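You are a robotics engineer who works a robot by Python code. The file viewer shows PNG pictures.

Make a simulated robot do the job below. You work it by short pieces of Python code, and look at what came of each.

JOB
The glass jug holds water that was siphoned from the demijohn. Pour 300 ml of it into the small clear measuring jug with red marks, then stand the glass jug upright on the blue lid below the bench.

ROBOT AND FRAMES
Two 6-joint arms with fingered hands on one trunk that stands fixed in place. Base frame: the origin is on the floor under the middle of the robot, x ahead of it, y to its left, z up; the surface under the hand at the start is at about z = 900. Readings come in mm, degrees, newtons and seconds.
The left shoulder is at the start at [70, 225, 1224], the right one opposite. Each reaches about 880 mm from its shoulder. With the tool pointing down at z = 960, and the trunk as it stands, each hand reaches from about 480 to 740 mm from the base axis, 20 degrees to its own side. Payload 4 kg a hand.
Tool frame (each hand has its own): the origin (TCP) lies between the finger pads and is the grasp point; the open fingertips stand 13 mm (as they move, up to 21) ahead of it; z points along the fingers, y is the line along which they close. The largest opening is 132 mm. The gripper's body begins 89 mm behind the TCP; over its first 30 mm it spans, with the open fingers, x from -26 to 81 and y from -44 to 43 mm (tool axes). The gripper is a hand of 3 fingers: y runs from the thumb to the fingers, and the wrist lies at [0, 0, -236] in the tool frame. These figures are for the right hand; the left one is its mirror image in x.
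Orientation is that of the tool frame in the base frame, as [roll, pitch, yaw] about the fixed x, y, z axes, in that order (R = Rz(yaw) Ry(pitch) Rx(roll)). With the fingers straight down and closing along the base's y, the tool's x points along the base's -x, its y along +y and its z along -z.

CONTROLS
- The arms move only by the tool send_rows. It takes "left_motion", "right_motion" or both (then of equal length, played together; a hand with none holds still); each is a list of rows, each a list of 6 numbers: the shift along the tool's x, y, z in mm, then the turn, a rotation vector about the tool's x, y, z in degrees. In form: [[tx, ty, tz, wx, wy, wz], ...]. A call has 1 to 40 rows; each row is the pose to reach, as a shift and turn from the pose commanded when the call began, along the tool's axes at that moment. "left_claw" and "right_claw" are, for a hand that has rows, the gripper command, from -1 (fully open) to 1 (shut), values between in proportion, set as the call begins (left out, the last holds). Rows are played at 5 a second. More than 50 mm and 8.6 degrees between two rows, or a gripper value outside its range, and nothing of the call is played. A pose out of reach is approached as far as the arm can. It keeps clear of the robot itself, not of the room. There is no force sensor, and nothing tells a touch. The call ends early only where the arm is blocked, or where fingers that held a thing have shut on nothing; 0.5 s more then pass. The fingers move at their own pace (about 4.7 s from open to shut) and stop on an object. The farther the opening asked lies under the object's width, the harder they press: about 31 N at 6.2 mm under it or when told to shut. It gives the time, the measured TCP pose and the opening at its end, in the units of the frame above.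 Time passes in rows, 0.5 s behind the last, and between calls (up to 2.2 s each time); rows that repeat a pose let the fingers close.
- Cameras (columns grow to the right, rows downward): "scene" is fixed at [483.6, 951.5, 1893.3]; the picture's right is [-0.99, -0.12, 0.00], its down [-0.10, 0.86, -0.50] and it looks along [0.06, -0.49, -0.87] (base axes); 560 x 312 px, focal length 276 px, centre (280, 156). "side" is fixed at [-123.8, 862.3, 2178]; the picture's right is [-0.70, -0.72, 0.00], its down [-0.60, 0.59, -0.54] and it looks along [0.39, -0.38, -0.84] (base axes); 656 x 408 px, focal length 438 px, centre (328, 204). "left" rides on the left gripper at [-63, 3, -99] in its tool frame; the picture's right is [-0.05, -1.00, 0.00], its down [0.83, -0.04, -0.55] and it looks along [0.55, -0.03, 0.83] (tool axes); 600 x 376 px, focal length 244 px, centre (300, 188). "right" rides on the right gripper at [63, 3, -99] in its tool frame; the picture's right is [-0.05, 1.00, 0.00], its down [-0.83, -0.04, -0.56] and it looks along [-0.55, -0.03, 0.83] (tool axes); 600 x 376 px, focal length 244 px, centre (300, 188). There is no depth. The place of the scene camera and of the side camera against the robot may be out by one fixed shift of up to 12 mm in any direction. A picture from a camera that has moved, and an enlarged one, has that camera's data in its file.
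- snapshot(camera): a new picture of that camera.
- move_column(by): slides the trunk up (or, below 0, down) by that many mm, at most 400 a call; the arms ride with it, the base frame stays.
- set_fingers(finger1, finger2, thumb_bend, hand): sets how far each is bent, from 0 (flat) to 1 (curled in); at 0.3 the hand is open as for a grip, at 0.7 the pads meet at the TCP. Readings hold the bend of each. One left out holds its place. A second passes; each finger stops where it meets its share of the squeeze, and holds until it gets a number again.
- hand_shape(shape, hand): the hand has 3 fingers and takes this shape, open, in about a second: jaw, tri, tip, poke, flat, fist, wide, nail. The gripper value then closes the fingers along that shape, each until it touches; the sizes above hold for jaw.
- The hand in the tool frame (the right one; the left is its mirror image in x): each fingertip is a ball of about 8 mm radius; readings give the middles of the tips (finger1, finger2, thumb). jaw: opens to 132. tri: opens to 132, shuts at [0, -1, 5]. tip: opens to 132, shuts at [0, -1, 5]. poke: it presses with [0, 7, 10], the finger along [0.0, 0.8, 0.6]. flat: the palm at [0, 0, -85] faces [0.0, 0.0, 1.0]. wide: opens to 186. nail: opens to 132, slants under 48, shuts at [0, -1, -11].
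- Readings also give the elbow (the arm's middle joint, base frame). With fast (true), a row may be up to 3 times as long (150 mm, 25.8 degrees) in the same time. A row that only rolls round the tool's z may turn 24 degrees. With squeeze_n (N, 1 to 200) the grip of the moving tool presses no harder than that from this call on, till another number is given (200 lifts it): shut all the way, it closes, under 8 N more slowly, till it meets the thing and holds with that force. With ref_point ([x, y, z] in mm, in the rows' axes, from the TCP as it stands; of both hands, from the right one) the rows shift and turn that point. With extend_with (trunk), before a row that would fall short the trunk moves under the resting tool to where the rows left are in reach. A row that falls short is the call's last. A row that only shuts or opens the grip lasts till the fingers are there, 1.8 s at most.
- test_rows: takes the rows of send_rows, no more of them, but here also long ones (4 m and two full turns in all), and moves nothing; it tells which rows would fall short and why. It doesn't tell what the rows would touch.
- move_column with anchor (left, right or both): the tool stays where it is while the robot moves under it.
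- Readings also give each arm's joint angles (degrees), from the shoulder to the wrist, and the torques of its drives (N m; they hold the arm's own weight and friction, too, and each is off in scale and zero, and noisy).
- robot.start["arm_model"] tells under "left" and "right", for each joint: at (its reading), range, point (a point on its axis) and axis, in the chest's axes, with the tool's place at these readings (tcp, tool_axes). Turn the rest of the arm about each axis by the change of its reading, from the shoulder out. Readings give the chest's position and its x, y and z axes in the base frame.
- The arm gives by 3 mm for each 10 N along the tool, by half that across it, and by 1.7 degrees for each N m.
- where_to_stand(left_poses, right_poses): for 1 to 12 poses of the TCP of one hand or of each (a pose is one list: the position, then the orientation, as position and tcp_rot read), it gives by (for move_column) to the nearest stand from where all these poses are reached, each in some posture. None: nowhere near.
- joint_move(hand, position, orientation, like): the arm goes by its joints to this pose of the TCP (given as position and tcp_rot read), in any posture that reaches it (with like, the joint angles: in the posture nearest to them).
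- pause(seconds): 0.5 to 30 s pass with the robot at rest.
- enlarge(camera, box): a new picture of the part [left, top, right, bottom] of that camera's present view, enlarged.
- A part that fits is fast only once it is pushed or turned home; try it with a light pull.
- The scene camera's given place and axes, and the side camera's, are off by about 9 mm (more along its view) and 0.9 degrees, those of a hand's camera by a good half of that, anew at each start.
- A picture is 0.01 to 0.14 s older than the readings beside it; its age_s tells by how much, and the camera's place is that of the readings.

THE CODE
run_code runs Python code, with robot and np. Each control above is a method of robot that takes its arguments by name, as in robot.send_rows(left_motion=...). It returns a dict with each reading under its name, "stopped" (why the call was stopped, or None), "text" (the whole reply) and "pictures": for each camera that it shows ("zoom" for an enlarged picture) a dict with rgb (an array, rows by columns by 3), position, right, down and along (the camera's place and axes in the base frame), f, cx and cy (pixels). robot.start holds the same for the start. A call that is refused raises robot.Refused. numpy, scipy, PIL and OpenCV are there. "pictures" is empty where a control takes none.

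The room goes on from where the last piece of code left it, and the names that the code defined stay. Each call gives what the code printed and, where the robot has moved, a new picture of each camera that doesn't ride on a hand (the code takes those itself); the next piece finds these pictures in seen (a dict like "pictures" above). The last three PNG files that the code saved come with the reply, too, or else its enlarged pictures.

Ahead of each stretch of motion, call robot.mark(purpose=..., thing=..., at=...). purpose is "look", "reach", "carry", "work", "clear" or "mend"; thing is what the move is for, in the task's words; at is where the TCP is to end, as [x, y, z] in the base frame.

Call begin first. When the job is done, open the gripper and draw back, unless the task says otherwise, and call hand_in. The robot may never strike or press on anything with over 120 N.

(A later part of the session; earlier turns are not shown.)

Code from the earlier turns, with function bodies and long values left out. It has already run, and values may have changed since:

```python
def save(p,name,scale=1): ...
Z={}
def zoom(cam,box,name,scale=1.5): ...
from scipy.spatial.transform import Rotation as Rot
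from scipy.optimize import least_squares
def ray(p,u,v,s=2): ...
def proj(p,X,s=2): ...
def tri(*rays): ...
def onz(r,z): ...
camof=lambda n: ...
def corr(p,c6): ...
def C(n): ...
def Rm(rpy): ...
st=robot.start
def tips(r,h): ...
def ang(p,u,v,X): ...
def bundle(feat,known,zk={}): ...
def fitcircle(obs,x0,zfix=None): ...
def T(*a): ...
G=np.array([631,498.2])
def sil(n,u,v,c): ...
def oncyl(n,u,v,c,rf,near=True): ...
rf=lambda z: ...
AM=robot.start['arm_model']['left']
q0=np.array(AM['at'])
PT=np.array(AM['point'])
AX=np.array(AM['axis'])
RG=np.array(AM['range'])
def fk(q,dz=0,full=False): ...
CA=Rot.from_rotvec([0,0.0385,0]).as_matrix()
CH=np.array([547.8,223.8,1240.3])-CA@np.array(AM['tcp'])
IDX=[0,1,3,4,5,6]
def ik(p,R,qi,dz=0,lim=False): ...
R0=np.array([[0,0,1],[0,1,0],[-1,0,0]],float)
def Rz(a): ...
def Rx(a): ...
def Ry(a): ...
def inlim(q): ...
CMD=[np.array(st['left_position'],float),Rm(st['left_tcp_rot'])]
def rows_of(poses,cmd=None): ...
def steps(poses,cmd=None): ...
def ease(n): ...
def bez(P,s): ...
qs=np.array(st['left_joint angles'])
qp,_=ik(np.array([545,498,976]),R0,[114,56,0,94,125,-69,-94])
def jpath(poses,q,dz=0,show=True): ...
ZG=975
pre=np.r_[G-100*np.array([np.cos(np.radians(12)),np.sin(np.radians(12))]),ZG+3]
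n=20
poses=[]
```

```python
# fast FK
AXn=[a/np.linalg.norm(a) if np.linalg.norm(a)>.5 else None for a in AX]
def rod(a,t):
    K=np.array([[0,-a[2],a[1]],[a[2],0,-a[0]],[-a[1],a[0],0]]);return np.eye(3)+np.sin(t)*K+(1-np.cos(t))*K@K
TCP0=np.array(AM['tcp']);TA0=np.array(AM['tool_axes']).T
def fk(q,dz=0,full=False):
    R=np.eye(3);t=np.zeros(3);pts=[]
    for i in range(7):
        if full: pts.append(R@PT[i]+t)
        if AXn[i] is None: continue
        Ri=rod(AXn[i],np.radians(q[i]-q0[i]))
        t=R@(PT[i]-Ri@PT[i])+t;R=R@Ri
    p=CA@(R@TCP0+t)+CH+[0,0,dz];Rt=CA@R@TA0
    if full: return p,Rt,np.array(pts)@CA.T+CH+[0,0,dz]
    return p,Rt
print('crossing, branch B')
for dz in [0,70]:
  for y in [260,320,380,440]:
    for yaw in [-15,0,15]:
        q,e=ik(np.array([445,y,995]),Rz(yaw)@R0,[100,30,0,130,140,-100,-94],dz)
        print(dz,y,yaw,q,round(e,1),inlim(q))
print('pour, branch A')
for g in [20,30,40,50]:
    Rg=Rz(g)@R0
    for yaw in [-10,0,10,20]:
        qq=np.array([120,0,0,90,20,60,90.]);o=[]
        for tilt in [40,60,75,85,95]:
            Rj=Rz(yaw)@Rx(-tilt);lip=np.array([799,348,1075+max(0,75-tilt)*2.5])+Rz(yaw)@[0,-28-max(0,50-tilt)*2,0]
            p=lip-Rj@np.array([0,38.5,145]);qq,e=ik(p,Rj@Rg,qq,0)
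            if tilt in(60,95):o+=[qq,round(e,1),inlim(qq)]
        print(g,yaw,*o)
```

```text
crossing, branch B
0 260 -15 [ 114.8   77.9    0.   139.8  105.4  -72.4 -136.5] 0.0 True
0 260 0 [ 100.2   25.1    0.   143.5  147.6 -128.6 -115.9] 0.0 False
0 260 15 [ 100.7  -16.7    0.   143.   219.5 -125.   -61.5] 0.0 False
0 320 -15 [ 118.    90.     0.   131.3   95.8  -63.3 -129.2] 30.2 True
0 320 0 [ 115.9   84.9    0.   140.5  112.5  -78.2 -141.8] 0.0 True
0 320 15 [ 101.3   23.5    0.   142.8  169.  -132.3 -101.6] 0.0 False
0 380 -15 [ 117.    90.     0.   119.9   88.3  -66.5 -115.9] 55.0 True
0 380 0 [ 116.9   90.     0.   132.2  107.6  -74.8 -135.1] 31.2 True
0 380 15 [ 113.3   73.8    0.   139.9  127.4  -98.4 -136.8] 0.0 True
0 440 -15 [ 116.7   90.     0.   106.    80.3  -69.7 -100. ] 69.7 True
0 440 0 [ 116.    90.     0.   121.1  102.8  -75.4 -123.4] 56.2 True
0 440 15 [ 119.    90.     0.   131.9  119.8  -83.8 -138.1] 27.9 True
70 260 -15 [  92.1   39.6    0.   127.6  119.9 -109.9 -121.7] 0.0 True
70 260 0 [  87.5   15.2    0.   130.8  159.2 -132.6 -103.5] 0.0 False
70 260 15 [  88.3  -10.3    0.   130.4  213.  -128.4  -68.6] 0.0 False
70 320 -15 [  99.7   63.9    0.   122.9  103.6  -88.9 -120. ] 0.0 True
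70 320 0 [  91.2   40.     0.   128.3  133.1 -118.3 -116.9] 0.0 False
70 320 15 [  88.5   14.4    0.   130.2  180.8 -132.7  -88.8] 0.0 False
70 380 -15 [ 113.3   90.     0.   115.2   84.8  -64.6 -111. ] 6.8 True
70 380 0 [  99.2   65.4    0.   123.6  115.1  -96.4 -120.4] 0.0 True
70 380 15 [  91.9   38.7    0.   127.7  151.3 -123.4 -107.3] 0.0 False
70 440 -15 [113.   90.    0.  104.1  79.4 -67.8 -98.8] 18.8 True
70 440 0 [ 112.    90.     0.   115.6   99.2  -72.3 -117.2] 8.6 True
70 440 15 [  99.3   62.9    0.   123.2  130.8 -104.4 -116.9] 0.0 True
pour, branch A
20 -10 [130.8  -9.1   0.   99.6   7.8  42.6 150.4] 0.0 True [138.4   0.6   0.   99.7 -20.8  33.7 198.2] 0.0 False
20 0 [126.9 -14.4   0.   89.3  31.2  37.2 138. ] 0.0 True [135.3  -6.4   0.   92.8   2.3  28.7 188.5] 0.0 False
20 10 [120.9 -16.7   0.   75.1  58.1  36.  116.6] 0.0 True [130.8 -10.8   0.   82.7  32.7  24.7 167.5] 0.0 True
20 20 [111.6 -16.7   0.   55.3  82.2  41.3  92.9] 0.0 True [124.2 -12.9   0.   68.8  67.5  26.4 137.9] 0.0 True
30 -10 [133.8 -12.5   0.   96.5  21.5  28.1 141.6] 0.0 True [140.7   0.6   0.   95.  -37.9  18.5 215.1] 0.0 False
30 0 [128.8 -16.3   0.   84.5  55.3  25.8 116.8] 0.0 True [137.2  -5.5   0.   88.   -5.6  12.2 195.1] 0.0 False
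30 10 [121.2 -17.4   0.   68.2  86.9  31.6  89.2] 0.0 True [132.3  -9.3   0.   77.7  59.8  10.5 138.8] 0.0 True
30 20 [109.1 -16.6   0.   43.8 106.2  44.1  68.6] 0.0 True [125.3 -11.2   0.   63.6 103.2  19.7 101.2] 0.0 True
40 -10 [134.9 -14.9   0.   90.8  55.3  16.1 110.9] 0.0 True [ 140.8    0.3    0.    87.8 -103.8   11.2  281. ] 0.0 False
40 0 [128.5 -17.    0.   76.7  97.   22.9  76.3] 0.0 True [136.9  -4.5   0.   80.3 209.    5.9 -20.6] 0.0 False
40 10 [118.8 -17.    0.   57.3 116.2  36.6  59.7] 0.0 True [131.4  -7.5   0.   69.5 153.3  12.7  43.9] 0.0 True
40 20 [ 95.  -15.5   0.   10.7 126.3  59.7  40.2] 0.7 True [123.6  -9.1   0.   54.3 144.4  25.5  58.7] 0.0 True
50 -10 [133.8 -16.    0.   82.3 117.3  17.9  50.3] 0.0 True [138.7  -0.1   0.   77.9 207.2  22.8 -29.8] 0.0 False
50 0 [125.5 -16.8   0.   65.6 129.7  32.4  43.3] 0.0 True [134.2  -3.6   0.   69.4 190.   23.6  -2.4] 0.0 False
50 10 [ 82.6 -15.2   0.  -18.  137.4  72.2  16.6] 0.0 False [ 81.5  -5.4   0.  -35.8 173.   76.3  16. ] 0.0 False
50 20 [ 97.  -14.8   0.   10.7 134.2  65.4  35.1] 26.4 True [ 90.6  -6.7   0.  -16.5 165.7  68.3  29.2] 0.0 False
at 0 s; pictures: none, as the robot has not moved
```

```python
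GAM=20
Rg=Rz(GAM)@R0;ag=Rg[:,2]
pre=np.r_[G,ZG+2]-105*ag
qp,e=ik(pre,Rg,[110,40,0,110,-30,80,90]);print(qp,e)
qg,e=ik(np.r_[G,ZG]+4*ag,Rg,qp);print(qg,e)
TIPS=np.array([[-12,74,5],[12,74,5],[0,-75,4]])
for s in np.linspace(0,1,11):
    p,R=fk(qs+(qp-qs)*s);t=p+TIPS@R.T
    print(round(s,1),p,np.round(R[:,2],2).tolist(),np.linalg.norm(t[:,:2]-G,axis=1),t[:,2])
for yaw in [12,16,20]:
    qq=qg
    for tilt in [0,40,60,75,85,95,105]:
        Rj=Rz(yaw)@Rx(-tilt);lip=np.array([799,348,1075+max(0,75-tilt)*2.5])+Rz(yaw)@[0,-28,0]
        p=lip-Rj@np.array([0,38.5,145]);qq,e=ik(p,Rj@Rg,[120,-5,0,80,50,40,80+tilt*.6],0);print(yaw,tilt,p,qq,round(e,1),inlim(qq))
print('to lid')
for p,yaw,dz in [([600,330,1050],25,0),([500,430,1030],45,0),([430,520,1000],60,0),([380,600,930],65,0),([345,690,830],65,0),([345,690,643],65,-150),([345,690,643],75,-150),([345,690,643],65,-200)]:
    q,e=ik(np.array(p),Rz(yaw)@R0,[90,20,0,100,20,90,90],dz);print(p,yaw,dz,q,round(e,1),inlim(q))
```

```text
[116.9  60.9   0.  121.9 -34.9  91.6  61.3] 2.3314113277907633e-13
[112.4  43.3   0.  102.3 -20.8  81.5  77.8] 1.4801761706178818e-13
0.0 [ 547.8  223.8 1240.4] [-0.0, 0.0, -1.0] [212.7 221.9 359.2] [1235.4 1235.5 1236.4]
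0.1 [ 595.4  254.7 1184.1] [0.15, -0.04, -0.99] [171.3 175.3 320.7] [1178.6 1175.  1182.6]
0.2 [ 632.9  282.6 1130.3] [0.29, -0.06, -0.95] [143.7 141.7 290.6] [1125.4 1118.3 1130.3]
0.3 [ 659.6  307.4 1081.1] [0.44, -0.08, -0.9] [127.  119.8 267. ] [1077.8 1067.2 1081.7]
0.4 [ 675.4  329.2 1038.5] [0.57, -0.09, -0.82] [115.  104.7 247.3] [1037.4 1023.6 1039.1]
0.5 [ 680.   349.1 1004.1] [0.7, -0.08, -0.71] [100.9  90.1 228.9] [1005.8  989.1 1004.3]
0.6 [673.5 368.3 979.3] [0.8, -0.05, -0.59] [ 80.   70.5 209.3] [983.9 964.6 978.9]
0.7 [655.8 388.3 964.5] [0.89, 0.0, -0.46] [ 49.2  42.7 187.1] [972.  950.6 963.7]
0.8 [626.7 410.5 959.9] [0.95, 0.09, -0.31] [ 13.5  17.2 162.1] [969.6 946.8 958.8]
0.9 [585.7 435.4 964.4] [0.97, 0.2, -0.15] [ 54.9  58.3 137.9] [975.8 952.1 963.6]
1.0 [532.3 462.3 977. ] [0.94, 0.34, -0.0] [124.4 124.4 125.8] [989. 965. 977.]
12 0 [ 812.8  283.  1117.5] [119.   -9.2   0.   78.6  48.7  58.8  65.1] 0.0 True
12 40 [ 830.3  200.6 1076.2] [117.4 -16.6   0.   71.   64.2  44.1  92.6] 0.0 True
12 60 [ 834.9  179.  1073.3] [119.4 -16.8   0.   71.7  63.3  36.5 111.8] 0.0 True
12 75 [ 836.   173.9 1074.7] [121.4 -15.4   0.   74.2  55.9  31.6 131.6] 0.0 True
12 85 [ 835.6  176.  1100.7] [125.8 -13.8   0.   77.3  49.5  27.5 145.5] 0.0 True
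12 95 [ 834.2  182.6 1126. ] [129.7 -11.4   0.   80.2  39.7  24.4 161.9] 0.0 True
12 105 [ 831.9  193.4 1149.7] [133.   -8.2   0.   82.8  27.1  22.7 180.2] 0.0 False
16 0 [ 817.3  284.1 1117.5] [116.9 -10.3   0.   73.6  55.4  59.3  59.8] 0.0 True
16 40 [ 840.5  203.1 1076.2] [113.9 -16.7   0.   63.4  72.4  45.9  84.4] 0.0 True
16 60 [ 846.6  181.9 1073.3] [115.9 -16.9   0.   64.2  73.3  38.4 102.2] 0.0 True
16 75 [ 848.1  176.9 1074.7] [118.2 -15.7   0.   67.4  67.5  32.9 121.1] 0.0 True
16 85 [ 847.5  179.  1100.7] [122.9 -14.4   0.   71.2  62.5  28.5 134.1] 0.0 True
16 95 [ 845.6  185.5 1126. ] [127.1 -12.3   0.   74.9  54.   24.8 149.9] 0.0 True
16 105 [ 842.6  196.  1149.7] [130.9  -9.5   0.   78.3  41.7  22.5 168.4] 0.0 True
20 0 [ 821.7  285.5 1117.5] [114.4 -11.1   0.   68.   61.7  60.4  54.2] 0.0 True
20 40 [ 850.5  206.4 1076.2] [109.7 -16.6   0.   54.4  79.8  48.6  76. ] 0.0 True
20 60 [ 858.1  185.6 1073.3] [111.6 -16.7   0.   55.3  82.2  41.3  92.9] 0.0 True
20 75 [ 859.9  180.7 1074.7] [114.5 -15.8   0.   59.4  78.1  35.4 110.9] 0.0 True
20 85 [ 859.1  182.8 1100.7] [119.6 -14.7   0.   64.2  74.5  30.6 123.1] 0.0 True
20 95 [ 856.8  189.1 1126. ] [124.2 -12.9   0.   68.8  67.5  26.4 137.9] 0.0 True
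20 105 [ 853.1  199.4 1149.7] [128.4 -10.5   0.   73.3  56.5  23.3 156. ] 0.0 True
to lid
[600, 330, 1050] 25 0 [123.3   2.3   0.  127.   23.1  95.   90.8] 0.0 True
[500, 430, 1030] 45 0 [119.   17.9   0.  133.1  30.4 108.3  91. ] 0.0 True
[430, 520, 1000] 60 0 [115.3  40.3   0.  130.   23.8 115.3  84.2] 0.0 False
[380, 600, 930] 65 0 [103.2  53.3   0.  117.6  13.1 111.9  85.1] 0.0 True
[345, 690, 830] 65 0 [ 78.   46.8   0.   91.2  18.8  96.7 102.3] 0.0 True
[345, 690, 643] 65 -150 [ 68.9  39.8   0.   82.5  26.5  92.5 106.9] 0.0 True
[345, 690, 643] 75 -150 [ 71.   36.1   0.   80.7  39.6  87.9 103.5] 0.0 True
[345, 690, 643] 65 -200 [81.4 49.8  0.  94.1 15.6 98.  99.9] 0.0 True
at 0 s; pictures: none, as the robot has not moved
```

```python
N=22
def cost(x):
    Q=np.zeros((N+1,7));Q[0]=qs;Q[-1]=qp;Q[1:-1,IDX]=x.reshape(-1,6)
    F=[fk(q) for q in Q];Pp=np.array([f[0] for f in F])
    out=[np.diff(Q,2,axis=0).ravel()*2,np.diff(Q,axis=0).ravel()*0.3,np.diff(Pp,axis=0).ravel()*0.3,np.diff(Pp,2,axis=0).ravel()*1.0]
    out.append(np.maximum(0,Q[:,0]-163)*3);out.append(np.maximum(0,Q[:,3]-130)*3);out.append(np.maximum(0,Q[:,1]-61)*3)
    d=np.array([np.linalg.norm((p+TIPS@R.T)[:,:2]-G,axis=1).min() for p,R in F]);out.append(np.maximum(0,105-d)*1)
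    out.append(np.maximum(0,977-Pp[:,2]))
    # keep forearm roll steady where the wrist is straight
    w=np.exp(-(0.5*(Q[1:,5]+Q[:-1,5])/25)**2);out.append(w*np.diff(Q[:,4])*3)
    return np.concatenate(out)
x0=np.array([(qs+(qp-qs)*s)[IDX] for s in np.arange(1,N)/N]).ravel()
sol=least_squares(cost,x0,max_nfev=25)
Q=np.zeros((N+1,7));Q[0]=qs;Q[-1]=qp;Q[1:-1,IDX]=sol.x.reshape(-1,6)
from scipy.interpolate import CubicSpline
cs=CubicSpline(np.linspace(0,1,N+1),Q)
poses=[fk(cs(s)) for s in ease(28)];poses[-1]=(pre,Rg)
for s,(p,R) in zip(ease(28),poses):print(p,np.round(R[:,2],2).tolist(),cs(s),np.linalg.norm((p+TIPS@R.T)[:,:2]-G,axis=1).min().round())
print(steps(poses).max(0))
t=robot.test_rows(left_motion=rows_of(poses));print(t['text'],t.keys())
reach_poses=poses
```

```text
[ 550.1  225.6 1235.6] [0.02, -0.03, -1.0] [161.4   1.4   0.   83.7   0.6 -75.8  90.3] 211.0
[ 553.3  228.1 1228.7] [0.04, -0.08, -1.0] [161.7   3.5   0.   85.4   1.3 -72.9  90.6] 208.0
[ 557.5  231.4 1219.7] [0.07, -0.13, -0.99] [162.    6.2   0.   87.5   2.2 -69.2  91.1] 204.0
[ 562.5  235.2 1209. ] [0.12, -0.2, -0.97] [162.3   9.5   0.   90.1   3.1 -64.7  91.6] 201.0
[ 568.1  239.4 1196.6] [0.17, -0.26, -0.95] [162.5  13.5   0.   93.    4.  -59.5  92.3] 197.0
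[ 574.2  244.2 1182.9] [0.23, -0.33, -0.92] [162.6  17.9   0.   96.1   4.8 -53.5  93. ] 194.0
[ 580.6  249.3 1167.9] [0.29, -0.39, -0.88] [162.7  22.9   0.   99.5   5.4 -46.9  93.7] 191.0
[ 587.1  254.8 1152. ] [0.36, -0.43, -0.83] [162.5  28.1   0.  102.9   5.8 -39.7  94.4] 188.0
[ 593.4  260.9 1135.4] [0.44, -0.46, -0.77] [162.2  33.6   0.  106.3   6.  -31.9  95. ] 186.0
[ 599.1  267.8 1118.3] [0.52, -0.46, -0.72] [161.6  39.    0.  109.7   6.  -23.6  95.6] 183.0
[ 603.7  275.7 1101. ] [0.59, -0.45, -0.67] [160.8  44.1   0.  113.    6.  -15.   96.1] 179.0
[ 606.7  285.  1084. ] [0.66, -0.41, -0.63] [159.8  48.7   0.  116.1   6.   -6.1  96.4] 174.0
[ 607.5  295.9 1067.5] [0.72, -0.35, -0.6] [158.6  52.5   0.  119.1   6.    2.9  96.4] 168.0
[ 605.9  308.4 1051.9] [0.77, -0.27, -0.57] [157.1  55.5   0.  121.9   5.9  11.9  96.1] 159.0
[ 602.   322.4 1037.4] [0.81, -0.18, -0.56] [155.5  57.7   0.  124.4   5.5  20.6  95.5] 148.0
[ 596.2  337.4 1024.1] [0.83, -0.09, -0.55] [153.5  59.2   0.  126.5   4.6  29.   94.5] 137.0
[ 589.3  352.8 1012.3] [0.85, -0.0, -0.53] [151.   60.1   0.  128.2   2.9  37.   93. ] 125.0
[ 581.7  368.  1002. ] [0.86, 0.08, -0.51] [148.2  60.6   0.  129.5   0.4  44.6  91.1] 115.0
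[574.  382.7 993.5] [0.87, 0.15, -0.47] [144.9  60.9   0.  130.3  -2.8  51.8  88.6] 108.0
[566.4 396.5 986.9] [0.88, 0.22, -0.43] [141.2  61.    0.  130.8  -6.5  58.8  85.6] 104.0
[559.5 409.2 982.3] [0.89, 0.27, -0.37] [137.4  61.1   0.  130.7 -10.7  65.3  82.1] 103.0
[553.6 420.7 979.6] [0.9, 0.31, -0.31] [133.5  61.1   0.  130.1 -15.2  71.2  78.4] 104.0
[548.6 431.  978. ] [0.91, 0.34, -0.24] [129.7  61.1   0.  129.  -19.7  76.4  74.5] 107.0
[544.2 440.1 977.2] [0.92, 0.35, -0.18] [126.1  61.    0.  127.5 -23.9  80.9  70.9] 111.0
[540.3 447.8 976.9] [0.93, 0.35, -0.12] [123.   61.    0.  125.9 -27.7  84.7  67.7] 115.0
[536.9 454.1 976.9] [0.93, 0.35, -0.07] [120.4  61.    0.  124.3 -30.8  87.7  64.9] 119.0
[534.2 459.  976.9] [0.94, 0.35, -0.03] [118.3  60.9   0.  122.9 -33.3  90.   62.7] 122.0
[532.3 462.3 977. ] [0.94, 0.34, 0.0] [116.9  60.9   0.  121.9 -34.9  91.6  61.3] 124.0
[20.8  8. ]
left hand would fall short: row 13, 14, 15, 16, 17, 18, 19, 20, 21, 22, 23, 24, 25, 26, 27, 28 (row 13: the arm can't take that pose from this posture; short by 6.0 mm and 2.0 degrees; another posture of the arm reaches the last pose; with extend_with the robot looks for a place from which the rows are in reach)
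left fingertips at the last pose, as now bent (base frame): [[510.0, 535.0, 988.0], [510.0, 535.0, 964.0], [560.0, 394.0, 976.0]] dict_keys(['stopped', 'text', 'left hand would fall short', 'left fingertips at the last pose, as now bent (base frame)', 'pictures'])
at 0 s; pictures: scene, side
```

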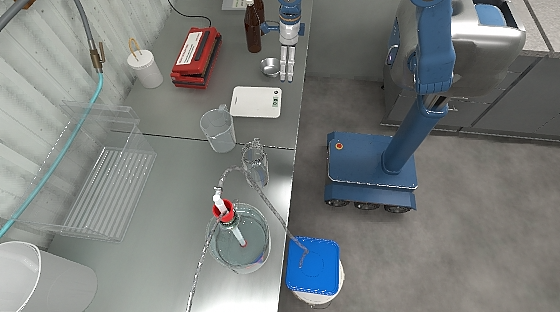

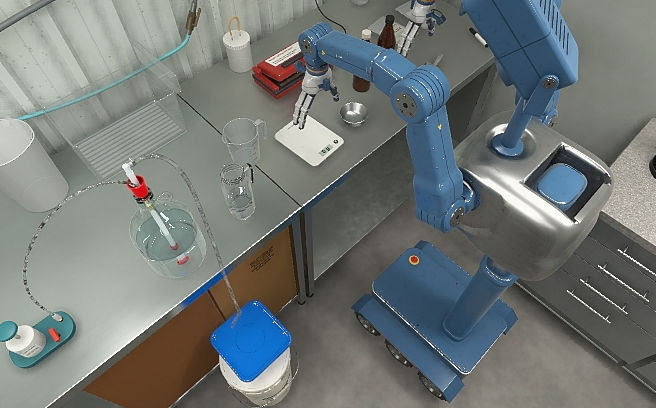

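```python
def cost2(x,wq):
    Q=np.zeros((N+1,7));Q[0]=qs;Q[-1]=qp;Q[1:-1,IDX]=x.reshape(-1,6)
    w=1/(1+np.exp((Q[:,5]-12)/4))
    return np.r_[cost(x),w*Q[:,1]*wq,w*Q[:,4]*wq]
cands={}
for wq in [0.25,1.5]:
    sol=least_squares(cost2,x0,max_nfev=20,args=(wq,))
    Q=np.zeros((N+1,7));Q[0]=qs;Q[-1]=qp;Q[1:-1,IDX]=sol.x.reshape(-1,6)
    cs=CubicSpline(np.linspace(0,1,N+1),Q)
    poses=[fk(cs(s)) for s in ease(26)];poses[-1]=(pre,Rg)
    for s,(p,R) in list(zip(ease(26),poses))[1::2]:print(p,np.round(R[:,2],2).tolist(),cs(s),np.linalg.norm((p+TIPS@R.T)[:,:2]-G,axis=1).min().round())
    print(steps(poses).max(0))
    t=robot.test_rows(left_motion=rows_of(poses));print(t['text'])
    cands[wq]=poses
```

```text
[ 554.8  224.2 1226. ] [0.05, -0.01, -1.0] [161.9   0.3   0.   86.2   0.1 -71.6  91.1] 210.0
[ 566.4  225.1 1201.5] [0.15, -0.02, -0.99] [162.7   1.    0.   92.3   0.3 -60.8  93. ] 206.0
[ 580.6  227.  1169.8] [0.28, -0.05, -0.96] [163.2   2.8   0.  100.2   0.5 -45.9  95.5] 202.0
[ 594.7  231.3 1133.8] [0.43, -0.09, -0.9] [162.5   6.8   0.  109.1   0.8 -27.2  98.1] 196.0
[ 605.3  241.4 1096.7] [0.58, -0.14, -0.8] [159.7  14.5   0.  117.5   0.9  -6.2 100.4] 188.0
[ 608.1  263.2 1061.1] [0.71, -0.14, -0.69] [154.9  25.1   0.  123.9   0.8  14.3 101.7] 174.0
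[ 601.9  296.9 1029.3] [0.8, -0.07, -0.59] [149.4  36.    0.  127.9  -0.5  31.7 101.4] 151.0
[ 589.5  335.3 1002.9] [0.86, 0.04, -0.51] [143.6  45.7   0.  129.9  -4.5  46.6  98.6] 125.0
[572.5 372.4 985.2] [0.9, 0.16, -0.41] [137.6  53.2   0.  130.8 -10.4  60.1  92.9] 106.0
[555.3 404.6 977.7] [0.92, 0.26, -0.3] [131.4  57.8   0.  130.4 -17.6  72.2  84.3] 103.0
[544.1 431.3 976.5] [0.93, 0.32, -0.17] [125.1  59.9   0.  127.8 -25.2  81.6  74.5] 109.0
[536.8 450.9 976.7] [0.94, 0.34, -0.07] [120.   60.6   0.  124.4 -31.3  88.   66.2] 117.0
[532.3 462.3 977. ] [0.94, 0.34, 0.0] [116.9  60.9   0.  121.9 -34.9  91.6  61.3] 124.0
[24.3  7.7]
left hand would fall short: row 11, 12, 13, 14, 15, 16, 17, 18, 19, 20, 21, 22, 23, 24, 25, 26 (row 11: the arm can't take that pose from this posture; short by 9.0 mm and 3.0 degrees; another posture of the arm reaches the last pose; with extend_with the robot looks for a place from which the rows are in reach)
left fingertips at the last pose, as now bent (base frame): [[510.0, 535.0, 988.0], [510.0, 535.0, 964.0], [560.0, 394.0, 976.0]]
[ 555.2  223.6 1224.8] [0.06, 0.0, -1.0] [161.9  -0.    0.   86.5   0.  -71.1  91.2] 211.0
[ 567.4  223.3 1198.5] [0.16, 0.0, -0.99] [162.8  -0.1   0.   93.1   0.1 -59.5  93.3] 208.0
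[ 582.1  222.9 1164.6] [0.3, 0.0, -0.96] [163.3  -0.3   0.  101.7   0.1 -43.2  96. ] 205.0
[ 596.2  222.8 1127.3] [0.46, 0.0, -0.89] [162.5  -0.4   0.  111.4   0.3 -22.5  98.8] 203.0
[ 606.5  225.9 1089.8] [0.62, -0.01, -0.79] [158.8   1.7   0.  120.3   0.4   0.8 101.4] 199.0
[ 610.4  242.3 1054.4] [0.74, -0.04, -0.67] [152.2   9.9   0.  126.3   0.3  23.  103. ] 185.0
[ 606.6  274.4 1023. ] [0.83, -0.01, -0.56] [144.5  21.5   0.  129.3  -2.2  41.4 102.8] 159.0
[595.1 313.9 997.9] [0.89, 0.06, -0.45] [137.3  33.2   0.  130.4  -7.5  56.5 100.1] 129.0
[575.5 353.8 982.6] [0.92, 0.15, -0.35] [131.2  43.5   0.  130.8 -13.8  69.   94.3] 107.0
[555.1 390.6 977.1] [0.94, 0.24, -0.25] [126.4  51.5   0.  130.3 -20.   78.9  85.4] 102.0
[543.2 423.  976.5] [0.94, 0.3, -0.14] [122.2  56.5   0.  127.7 -26.4  85.5  75.2] 107.0
[536.3 447.7 976.7] [0.94, 0.33, -0.05] [118.9  59.4   0.  124.3 -31.8  89.5  66.5] 117.0
[532.3 462.3 977. ] [0.94, 0.34, 0.0] [116.9  60.9   0.  121.9 -34.9  91.6  61.3] 124.0
[24.2  7. ]
every row is in reach
left fingertips at the last pose, as now bent (base frame): [[510.0, 535.0, 988.0], [510.0, 535.0, 964.0], [560.0, 394.0, 976.0]]
at 0 s; pictures: scene, side
```

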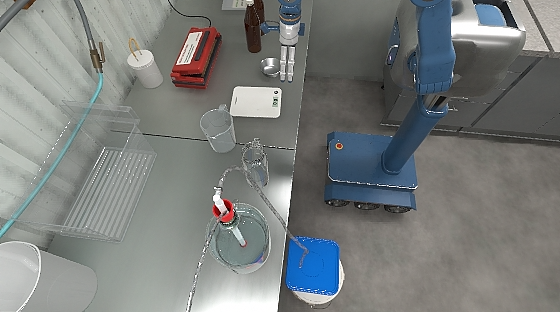

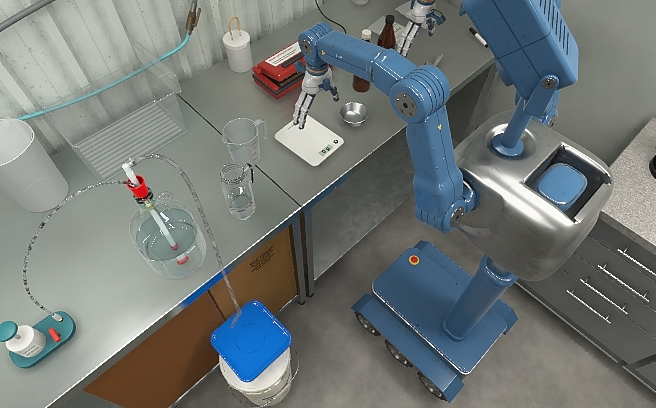

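```python
def pourpose(tilt,lip,yaw=17,off=np.array([0,38.5,145.])):
    Rj=Rz(yaw)@Rx(-tilt);return (np.array(lip,float)-Rj@off,Rj@Rg)
chain=cands[1.5]+[(np.r_[G,ZG]+4*ag,Rg),(np.r_[G,ZG+40]+4*ag,Rg),(np.array([680,350,1130.]),Rz(10)@Rg),
 pourpose(30,[790,290,1220]),pourpose(60,[807,321,1115]),pourpose(80,[807,321,1075]),pourpose(100,[807,321,1070]),pourpose(50,[790,300,1150]),
 (np.array([620,330,1060.]),Rz(30)@R0),(np.array([520,460,1010.]),Rz(50)@R0),(np.array([430,570,1000.]),Rz(70)@R0),(np.array([380,620,930.]),Rz(70)@R0),(np.array([345,690,830.]),Rz(70)@R0)]
t=robot.test_rows(left_motion=rows_of(chain));print(t['text'])
LAST=st
def go(poses,**kw):
    global LAST
    r=robot.send_rows(left_motion=rows_of(poses),**kw);LAST=r
    if r['stopped'] is None: CMD[0],CMD[1]=np.array(poses[-1][0],float),poses[-1][1]
    Rr=Rm(r['left_tcp_rot'])
    print('stopped',r['stopped'],'t',r['time_s'],'pos',r['left_position'],'err',np.array(r['left_position'])-poses[-1][0],'roterr',np.round(np.degrees(Rot.from_matrix(Rr@poses[-1][1].T).as_rotvec()),2).tolist(),'w',r['left_gripper_width'])
    print(' q',r['left_joint angles'],'tq',r['left_joint torques'],'chest',r['chest position'],'tips',r['left_fingertips'],'bend',r['left_bend'])
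    return r
if 'every row' in t['text']:
    robot.mark(purpose='reach',thing='glass jug',at=[635,499.5,975])
    r=go(cands[1.5]);print(r['text'])
    Z['l1']=robot.snapshot(camera='left')['pictures']['left'];save(Z['l1'],'l1.png',2)
```

```text
left hand would fall short: row 35, 36, 37, 38 (row 35: the arm would meet the robot's body; short by 238.0 mm and 51.0 degrees; another posture of the arm reaches the last pose; with extend_with the robot looks for a place from which the rows are in reach)
left fingertips at the last pose, as now bent (base frame): [[276.0, 721.0, 840.0], [276.0, 721.0, 816.0], [416.0, 669.0, 829.0]]
at 0 s; pictures: scene, side
```

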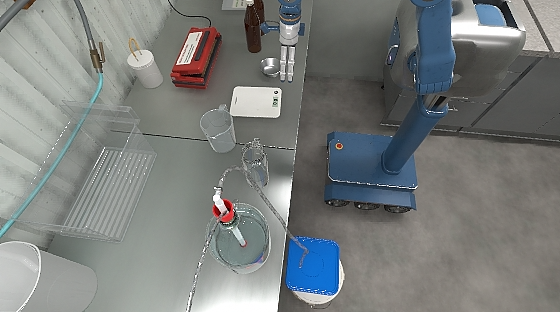

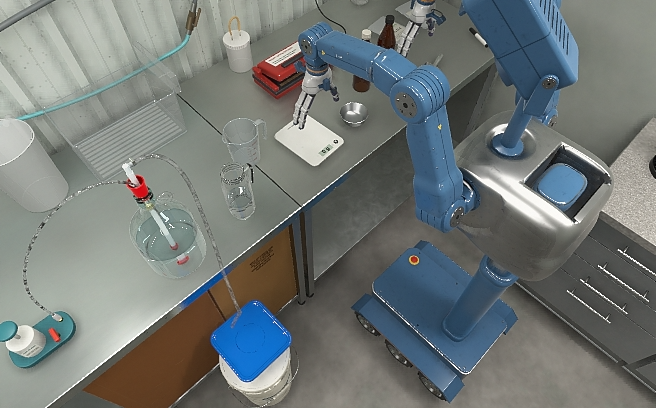

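```python
base=cands[1.5][1::2]
def probe(ps,pre_=base):
    t=robot.test_rows(left_motion=rows_of(pre_+ps));return t['text'].split('\n')[0]
print(probe([]))
for p,yaw in [([620,330,1060],30),([620,330,1010],30),([650,350,1010],30),([600,420,1000],30),([560,460,1000],30),([520,460,1010],50),([520,500,1000],40),([480,540,995],45),([445,560,990],50),([445,600,990],60),([445,600,990],70),([445,600,990],90),([445,500,990],90),([380,620,930],70),([345,690,830],70)]:
    q,e=ik(np.array(p),Rz(yaw)@R0,[100,20,0,110,20,90,90],0)
    print(p,yaw,q,round(e,1),probe([(np.array(p,float),Rz(yaw)@R0)])[:150])
```

```text
every row is in reach
[620, 330, 1060] 30 [124.9  -3.9   0.  122.5  33.2  87.8  91.1] 0.0 every row is in reach
[620, 330, 1010] 30 [115.5  -3.3   0.  117.   33.   91.4  92.6] 0.0 every row is in reach
[650, 350, 1010] 30 [115.    2.    0.  111.2  28.2  88.1  88.1] 0.0 every row is in reach
[600, 420, 1000] 30 [114.8  22.7   0.  117.6   9.   96.9  82. ] 0.0 every row is in reach
[560, 460, 1000] 30 [117.3  40.9   0.  121.9  -7.6  99.1  71.8] 0.0 every row is in reach
[520, 460, 1010] 50 [116.1  19.2   0.  124.4  33.1 103.2  89. ] 0.0 every row is in reach
[520, 500, 1000] 40 [118.3  46.9   0.  123.9  -3.4 103.4  69.7] 0.0 every row is in reach
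[480, 540, 995] 45 [121.8  64.1   0.  124.9 -14.2 102.7  58.6] 0.0 every row is in reach
[445, 560, 990] 50 [124.6  76.4   0.  126.1 -20.5 103.1  50.3] 0.0 every row is in reach
[445, 600, 990] 60 [122.2  65.1   0.  120.1  -1.4 105.2  61.7] 0.0 every row is in reach
[445, 600, 990] 70 [117.2  47.6   0.  116.3  24.9 105.4  76.2] 0.0 every row is in reach
[445, 600, 990] 90 [112.7  30.2   0.  103.4  60.5  96.7  80. ] 0.0 every row is in reach
[445, 500, 990] 90 [111.6   9.2   0.  108.4  81.3  92.9  87.7] 0.0 every row is in reach
[380, 620, 930] 70 [104.2  52.5   0.  114.3  18.9 108.6  85.3] 0.0 every row is in reach
[345, 690, 830] 70 [ 78.9  44.4   0.   90.6  26.1  94.7 101.8] 0.0 every row is in reach
at 0 s; pictures: scene, side
```

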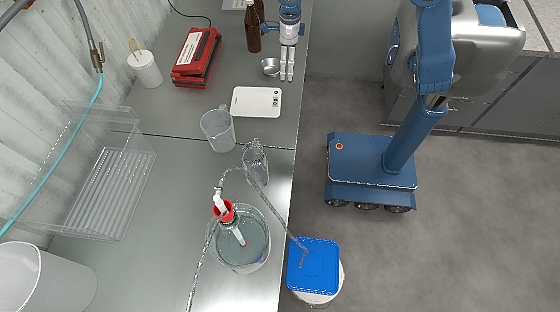

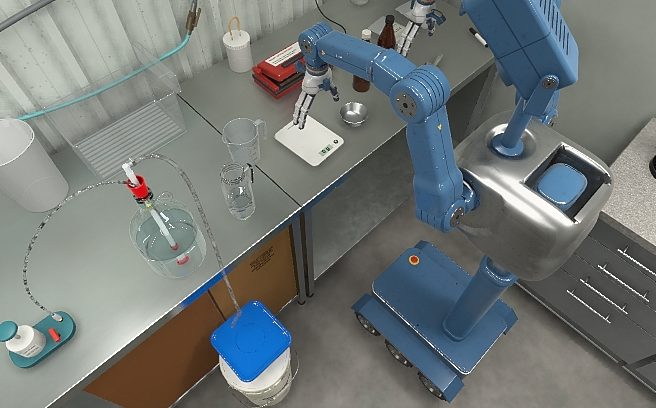

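```python
base2=base+[(np.r_[G,ZG+40]+4*ag,Rg),(np.array([720,370,1130.]),Rz(5)@Rg)]
for tilt,lip,yaw in [(50,[790,300,1150],17),(50,[790,290,1150],17),(50,[790,280,1150],17),(60,[807,321,1115],17),(60,[807,305,1115],17),(60,[807,290,1115],17),(75,[807,305,1080],17),(75,[807,290,1080],17),(95,[807,300,1070],17),(100,[805,321,1070],13),(104,[805,321,1070],14)]:
    ps=pourpose(tilt,lip,yaw);q,e=ik(*ps,[120,-5,0,80,50,40,80+tilt*.6])
    print(tilt,lip,yaw,q,probe([pourpose(min(tilt,70),np.array(lip)+[5,30,0],yaw),ps],base2)[:130])
```

```text
50 [790, 300, 1150] 17 [117.7 -20.6   0.   66.   78.7  43.5  91.7] every row is in reach
50 [790, 290, 1150] 17 [117.3 -21.6   0.   64.9  80.4  43.9  90.4] every row is in reach
50 [790, 280, 1150] 17 [116.8 -22.6   0.   63.6  82.2  44.3  89.1] left hand would fall short: row 17 (row 17: the arm would meet the robot's body; short by 11.0 mm and 0.0 degrees; the last pose i
60 [807, 321, 1115] 17 [115.3 -17.    0.   62.3  75.9  38.9  99.7] every row is in reach
60 [807, 305, 1115] 17 [114.6 -18.6   0.   60.6  78.8  39.6  97.6] every row is in reach
60 [807, 290, 1115] 17 [113.9 -20.    0.   58.7  81.5  40.4  95.6] every row is in reach
75 [807, 305, 1080] 17 [117.5 -17.6   0.   64.3  74.2  33.7 115.8] every row is in reach
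75 [807, 290, 1080] 17 [116.9 -19.1   0.   62.7  77.4  34.3 113.5] every row is in reach
95 [807, 300, 1070] 17 [125.5 -15.1   0.   72.   61.8  25.7 144.6] every row is in reach
100 [805, 321, 1070] 13 [130.4 -10.2   0.   80.5  36.6  23.8 168.7] every row is in reach
104 [805, 321, 1070] 14 [131.2  -9.3   0.   80.6  34.9  23.2 173.4] every row is in reach
at 0 s; pictures: scene, side
```

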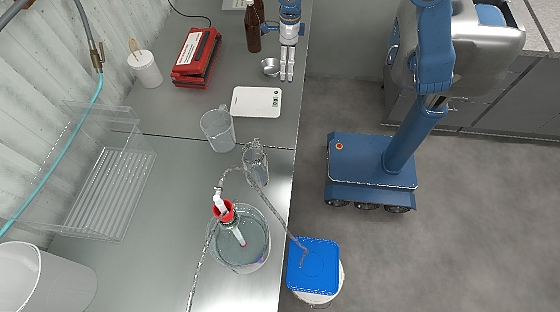

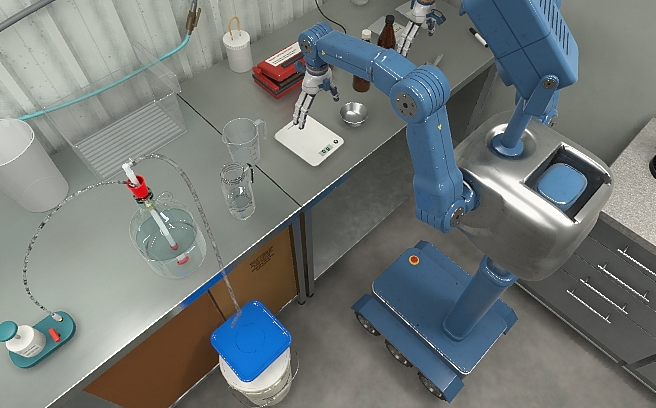

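```python
robot.mark(purpose='reach',thing='glass jug',at=[635,499.5,975])
r=go(cands[1.5]);print(r['text'])
Z['l1']=robot.snapshot(camera='left')['pictures']['left'];save(Z['l1'],'l1.png',2)
R1=r
zoom('side',[205,160,315,228],'s_pre',2)
zoom('scene',[225,130,345,197],'c_pre',2)
```

```text
stopped None t 6.3 pos [531.5, 463.3, 975.6] err [-0.8  1.  -1.4] roterr [-0.16, -0.36, -0.1] w 131.8
 q [116.3, 60.3, 0.0, 121.8, -34.7, 92.4, 62.0] tq [9.66, -4.42, -0.01, -0.03, -0.53, 0.81, 0.06] chest [23.1, -0.7, 1224.3] tips [[-12.1, 74.0, 5.2], [11.8, 73.7, 5.4], [-0.3, -75.0, 3.8]] bend [0.3, 0.3, 0.3]
time_s: 6.3
left_position: [531.5, 463.3, 975.6]
left_tcp_rot: [-44.1, 89.6, -24.2]
left_gripper_width: 131.8
left_shape: jaw
left_bend: [0.3, 0.3, 0.3]
left_fingertips: [[-12.1, 74.0, 5.2], [11.8, 73.7, 5.4], [-0.3, -75.0, 3.8]]
left_joint angles: [116.3, 60.3, 0.0, 121.8, -34.7, 92.4, 62.0]
left_joint torques: [9.66, -4.42, -0.01, -0.03, -0.53, 0.81, 0.06]
left_elbow: [227.3, 505.2, 1265.2]
right_position: [547.0, -224.5, 1239.4]
right_tcp_rot: [-179.9, -0.2, 180.0]
right_gripper_width: 132.0
right_shape: jaw
right_bend: [0.3, 0.3, 0.3]
right_fingertips: [[11.8, 74.3, 4.9], [-12.3, 74.3, 5.0], [-0.2, -75.2, 4.8]]
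right_joint angles: [161.2, 0.0, 0.0, 82.5, 0.0, -77.8, -90.0]
right_joint torques: [12.78, -1.38, -0.67, -6.69, 0.04, 0.02, 0.17]
right_elbow: [199.3, -222.2, 1519.6]
left joints allow a turn about the tool's z of: [240.0, -100.0]
trunk travel left (down, up): [-757.0, 83.0]
chest position: [23.1, -0.7, 1224.3]
chest axes: [[0.9998, -0.0001, -0.019], [0.0001, 1.0, -0.0001], [0.019, 0.0001, 0.9998]]
s_pre (408, 656, 3) 2611.2 733.5 263.6
c_pre (312, 560, 3) 1283.2 256.7 121.1
at 6 s; pictures: scene, side, l1.png, s_pre.png, c_pre.png
```

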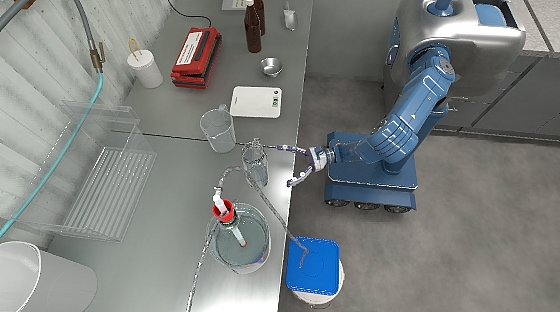

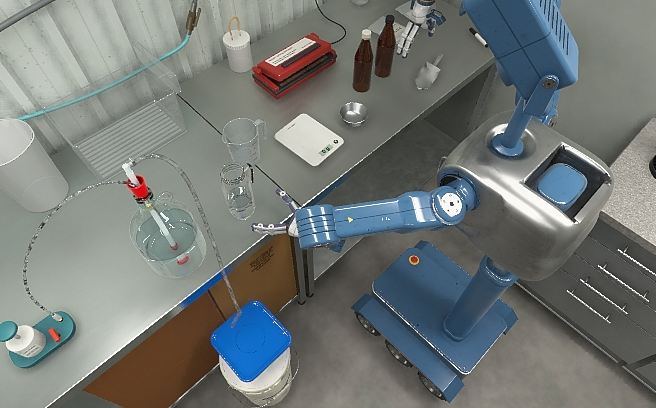

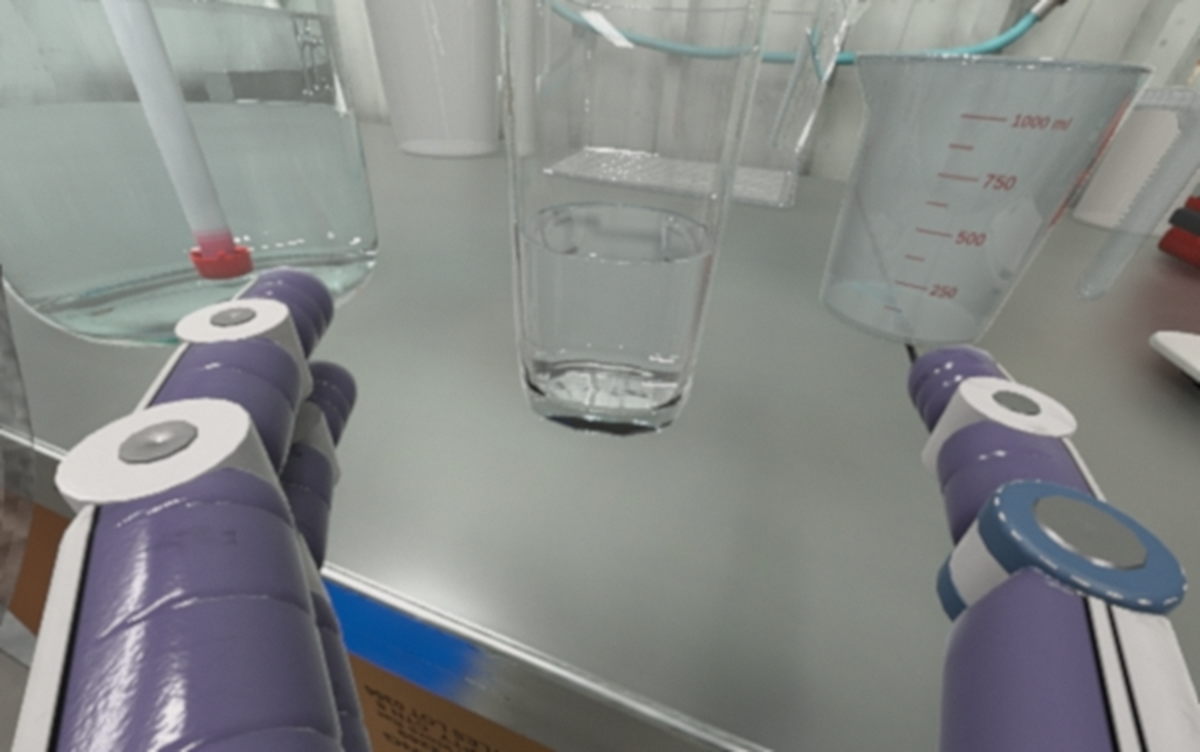

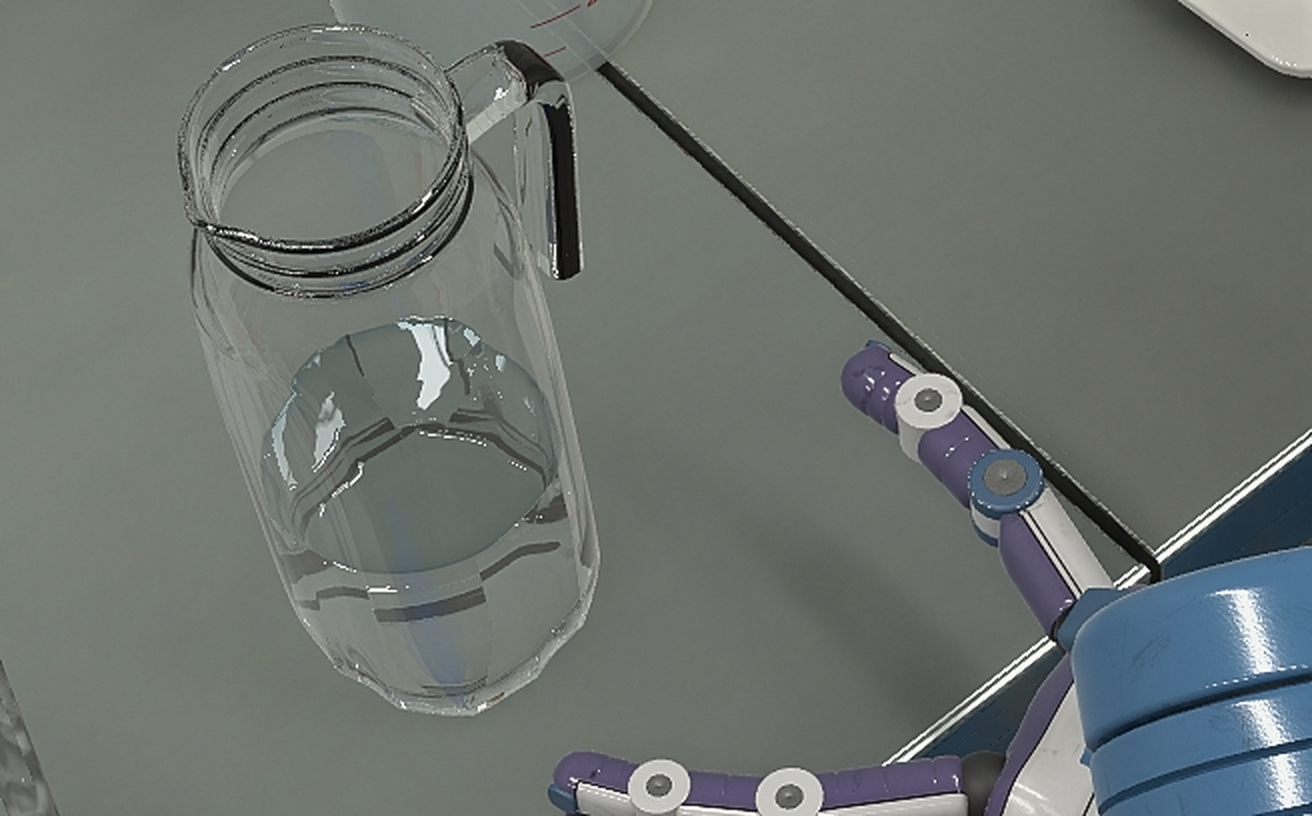

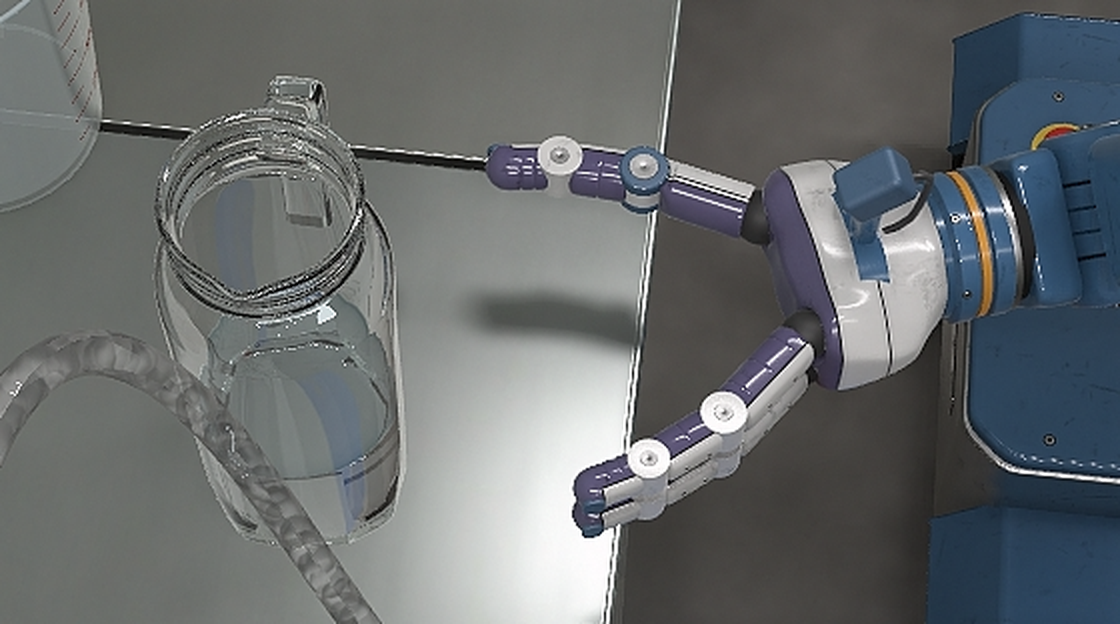

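```python
LT=tips(R1,'left')
print('tips proj s_pre',proj(C('s_pre'),LT),'c_pre',proj(C('c_pre'),LT))
print([sil('l1',u,v,G) for u,v in [(500,10),(507,150),(512,260),(519,370),(768,10),(738,150),(716,260),(695,370)]])
print(T(('c_glass',597,240),('s_glass',835,318),('l1',787,146)))
zoom('left',[130,0,490,225],'l_jug',2)
zoom('left',[340,15,600,178],'l_meas',2)
zoom('left',[210,95,410,220],'l_water',2)
```

```text
tips proj s_pre [[580.7 789.1]
 [592.3 832.4]
 [871.8 388.3]] c_pre [[594.4 494.9]
 [592.2 519.5]
 [509.1 174.2]]
[(44.4, 146.3), (44.4, 105.9), (44.5, 64.9), (43.7, 11.7), (-40.6, 150.5), (-39.7, 110.7), (-39.3, 70.2), (-39.3, 17.9)]
(array([ 629.5,  443.8, 1012.5]), array([2.5, 2. , 2. ]))
l_jug (376, 600, 3) 407.1 283.3 313.3
l_meas (376, 600, 3) 563.4 -92.0 399.1
l_water (376, 600, 3) 732.7 270.0 279.5
at 6 s; pictures: l_jug.png, l_meas.png, l_water.png
```

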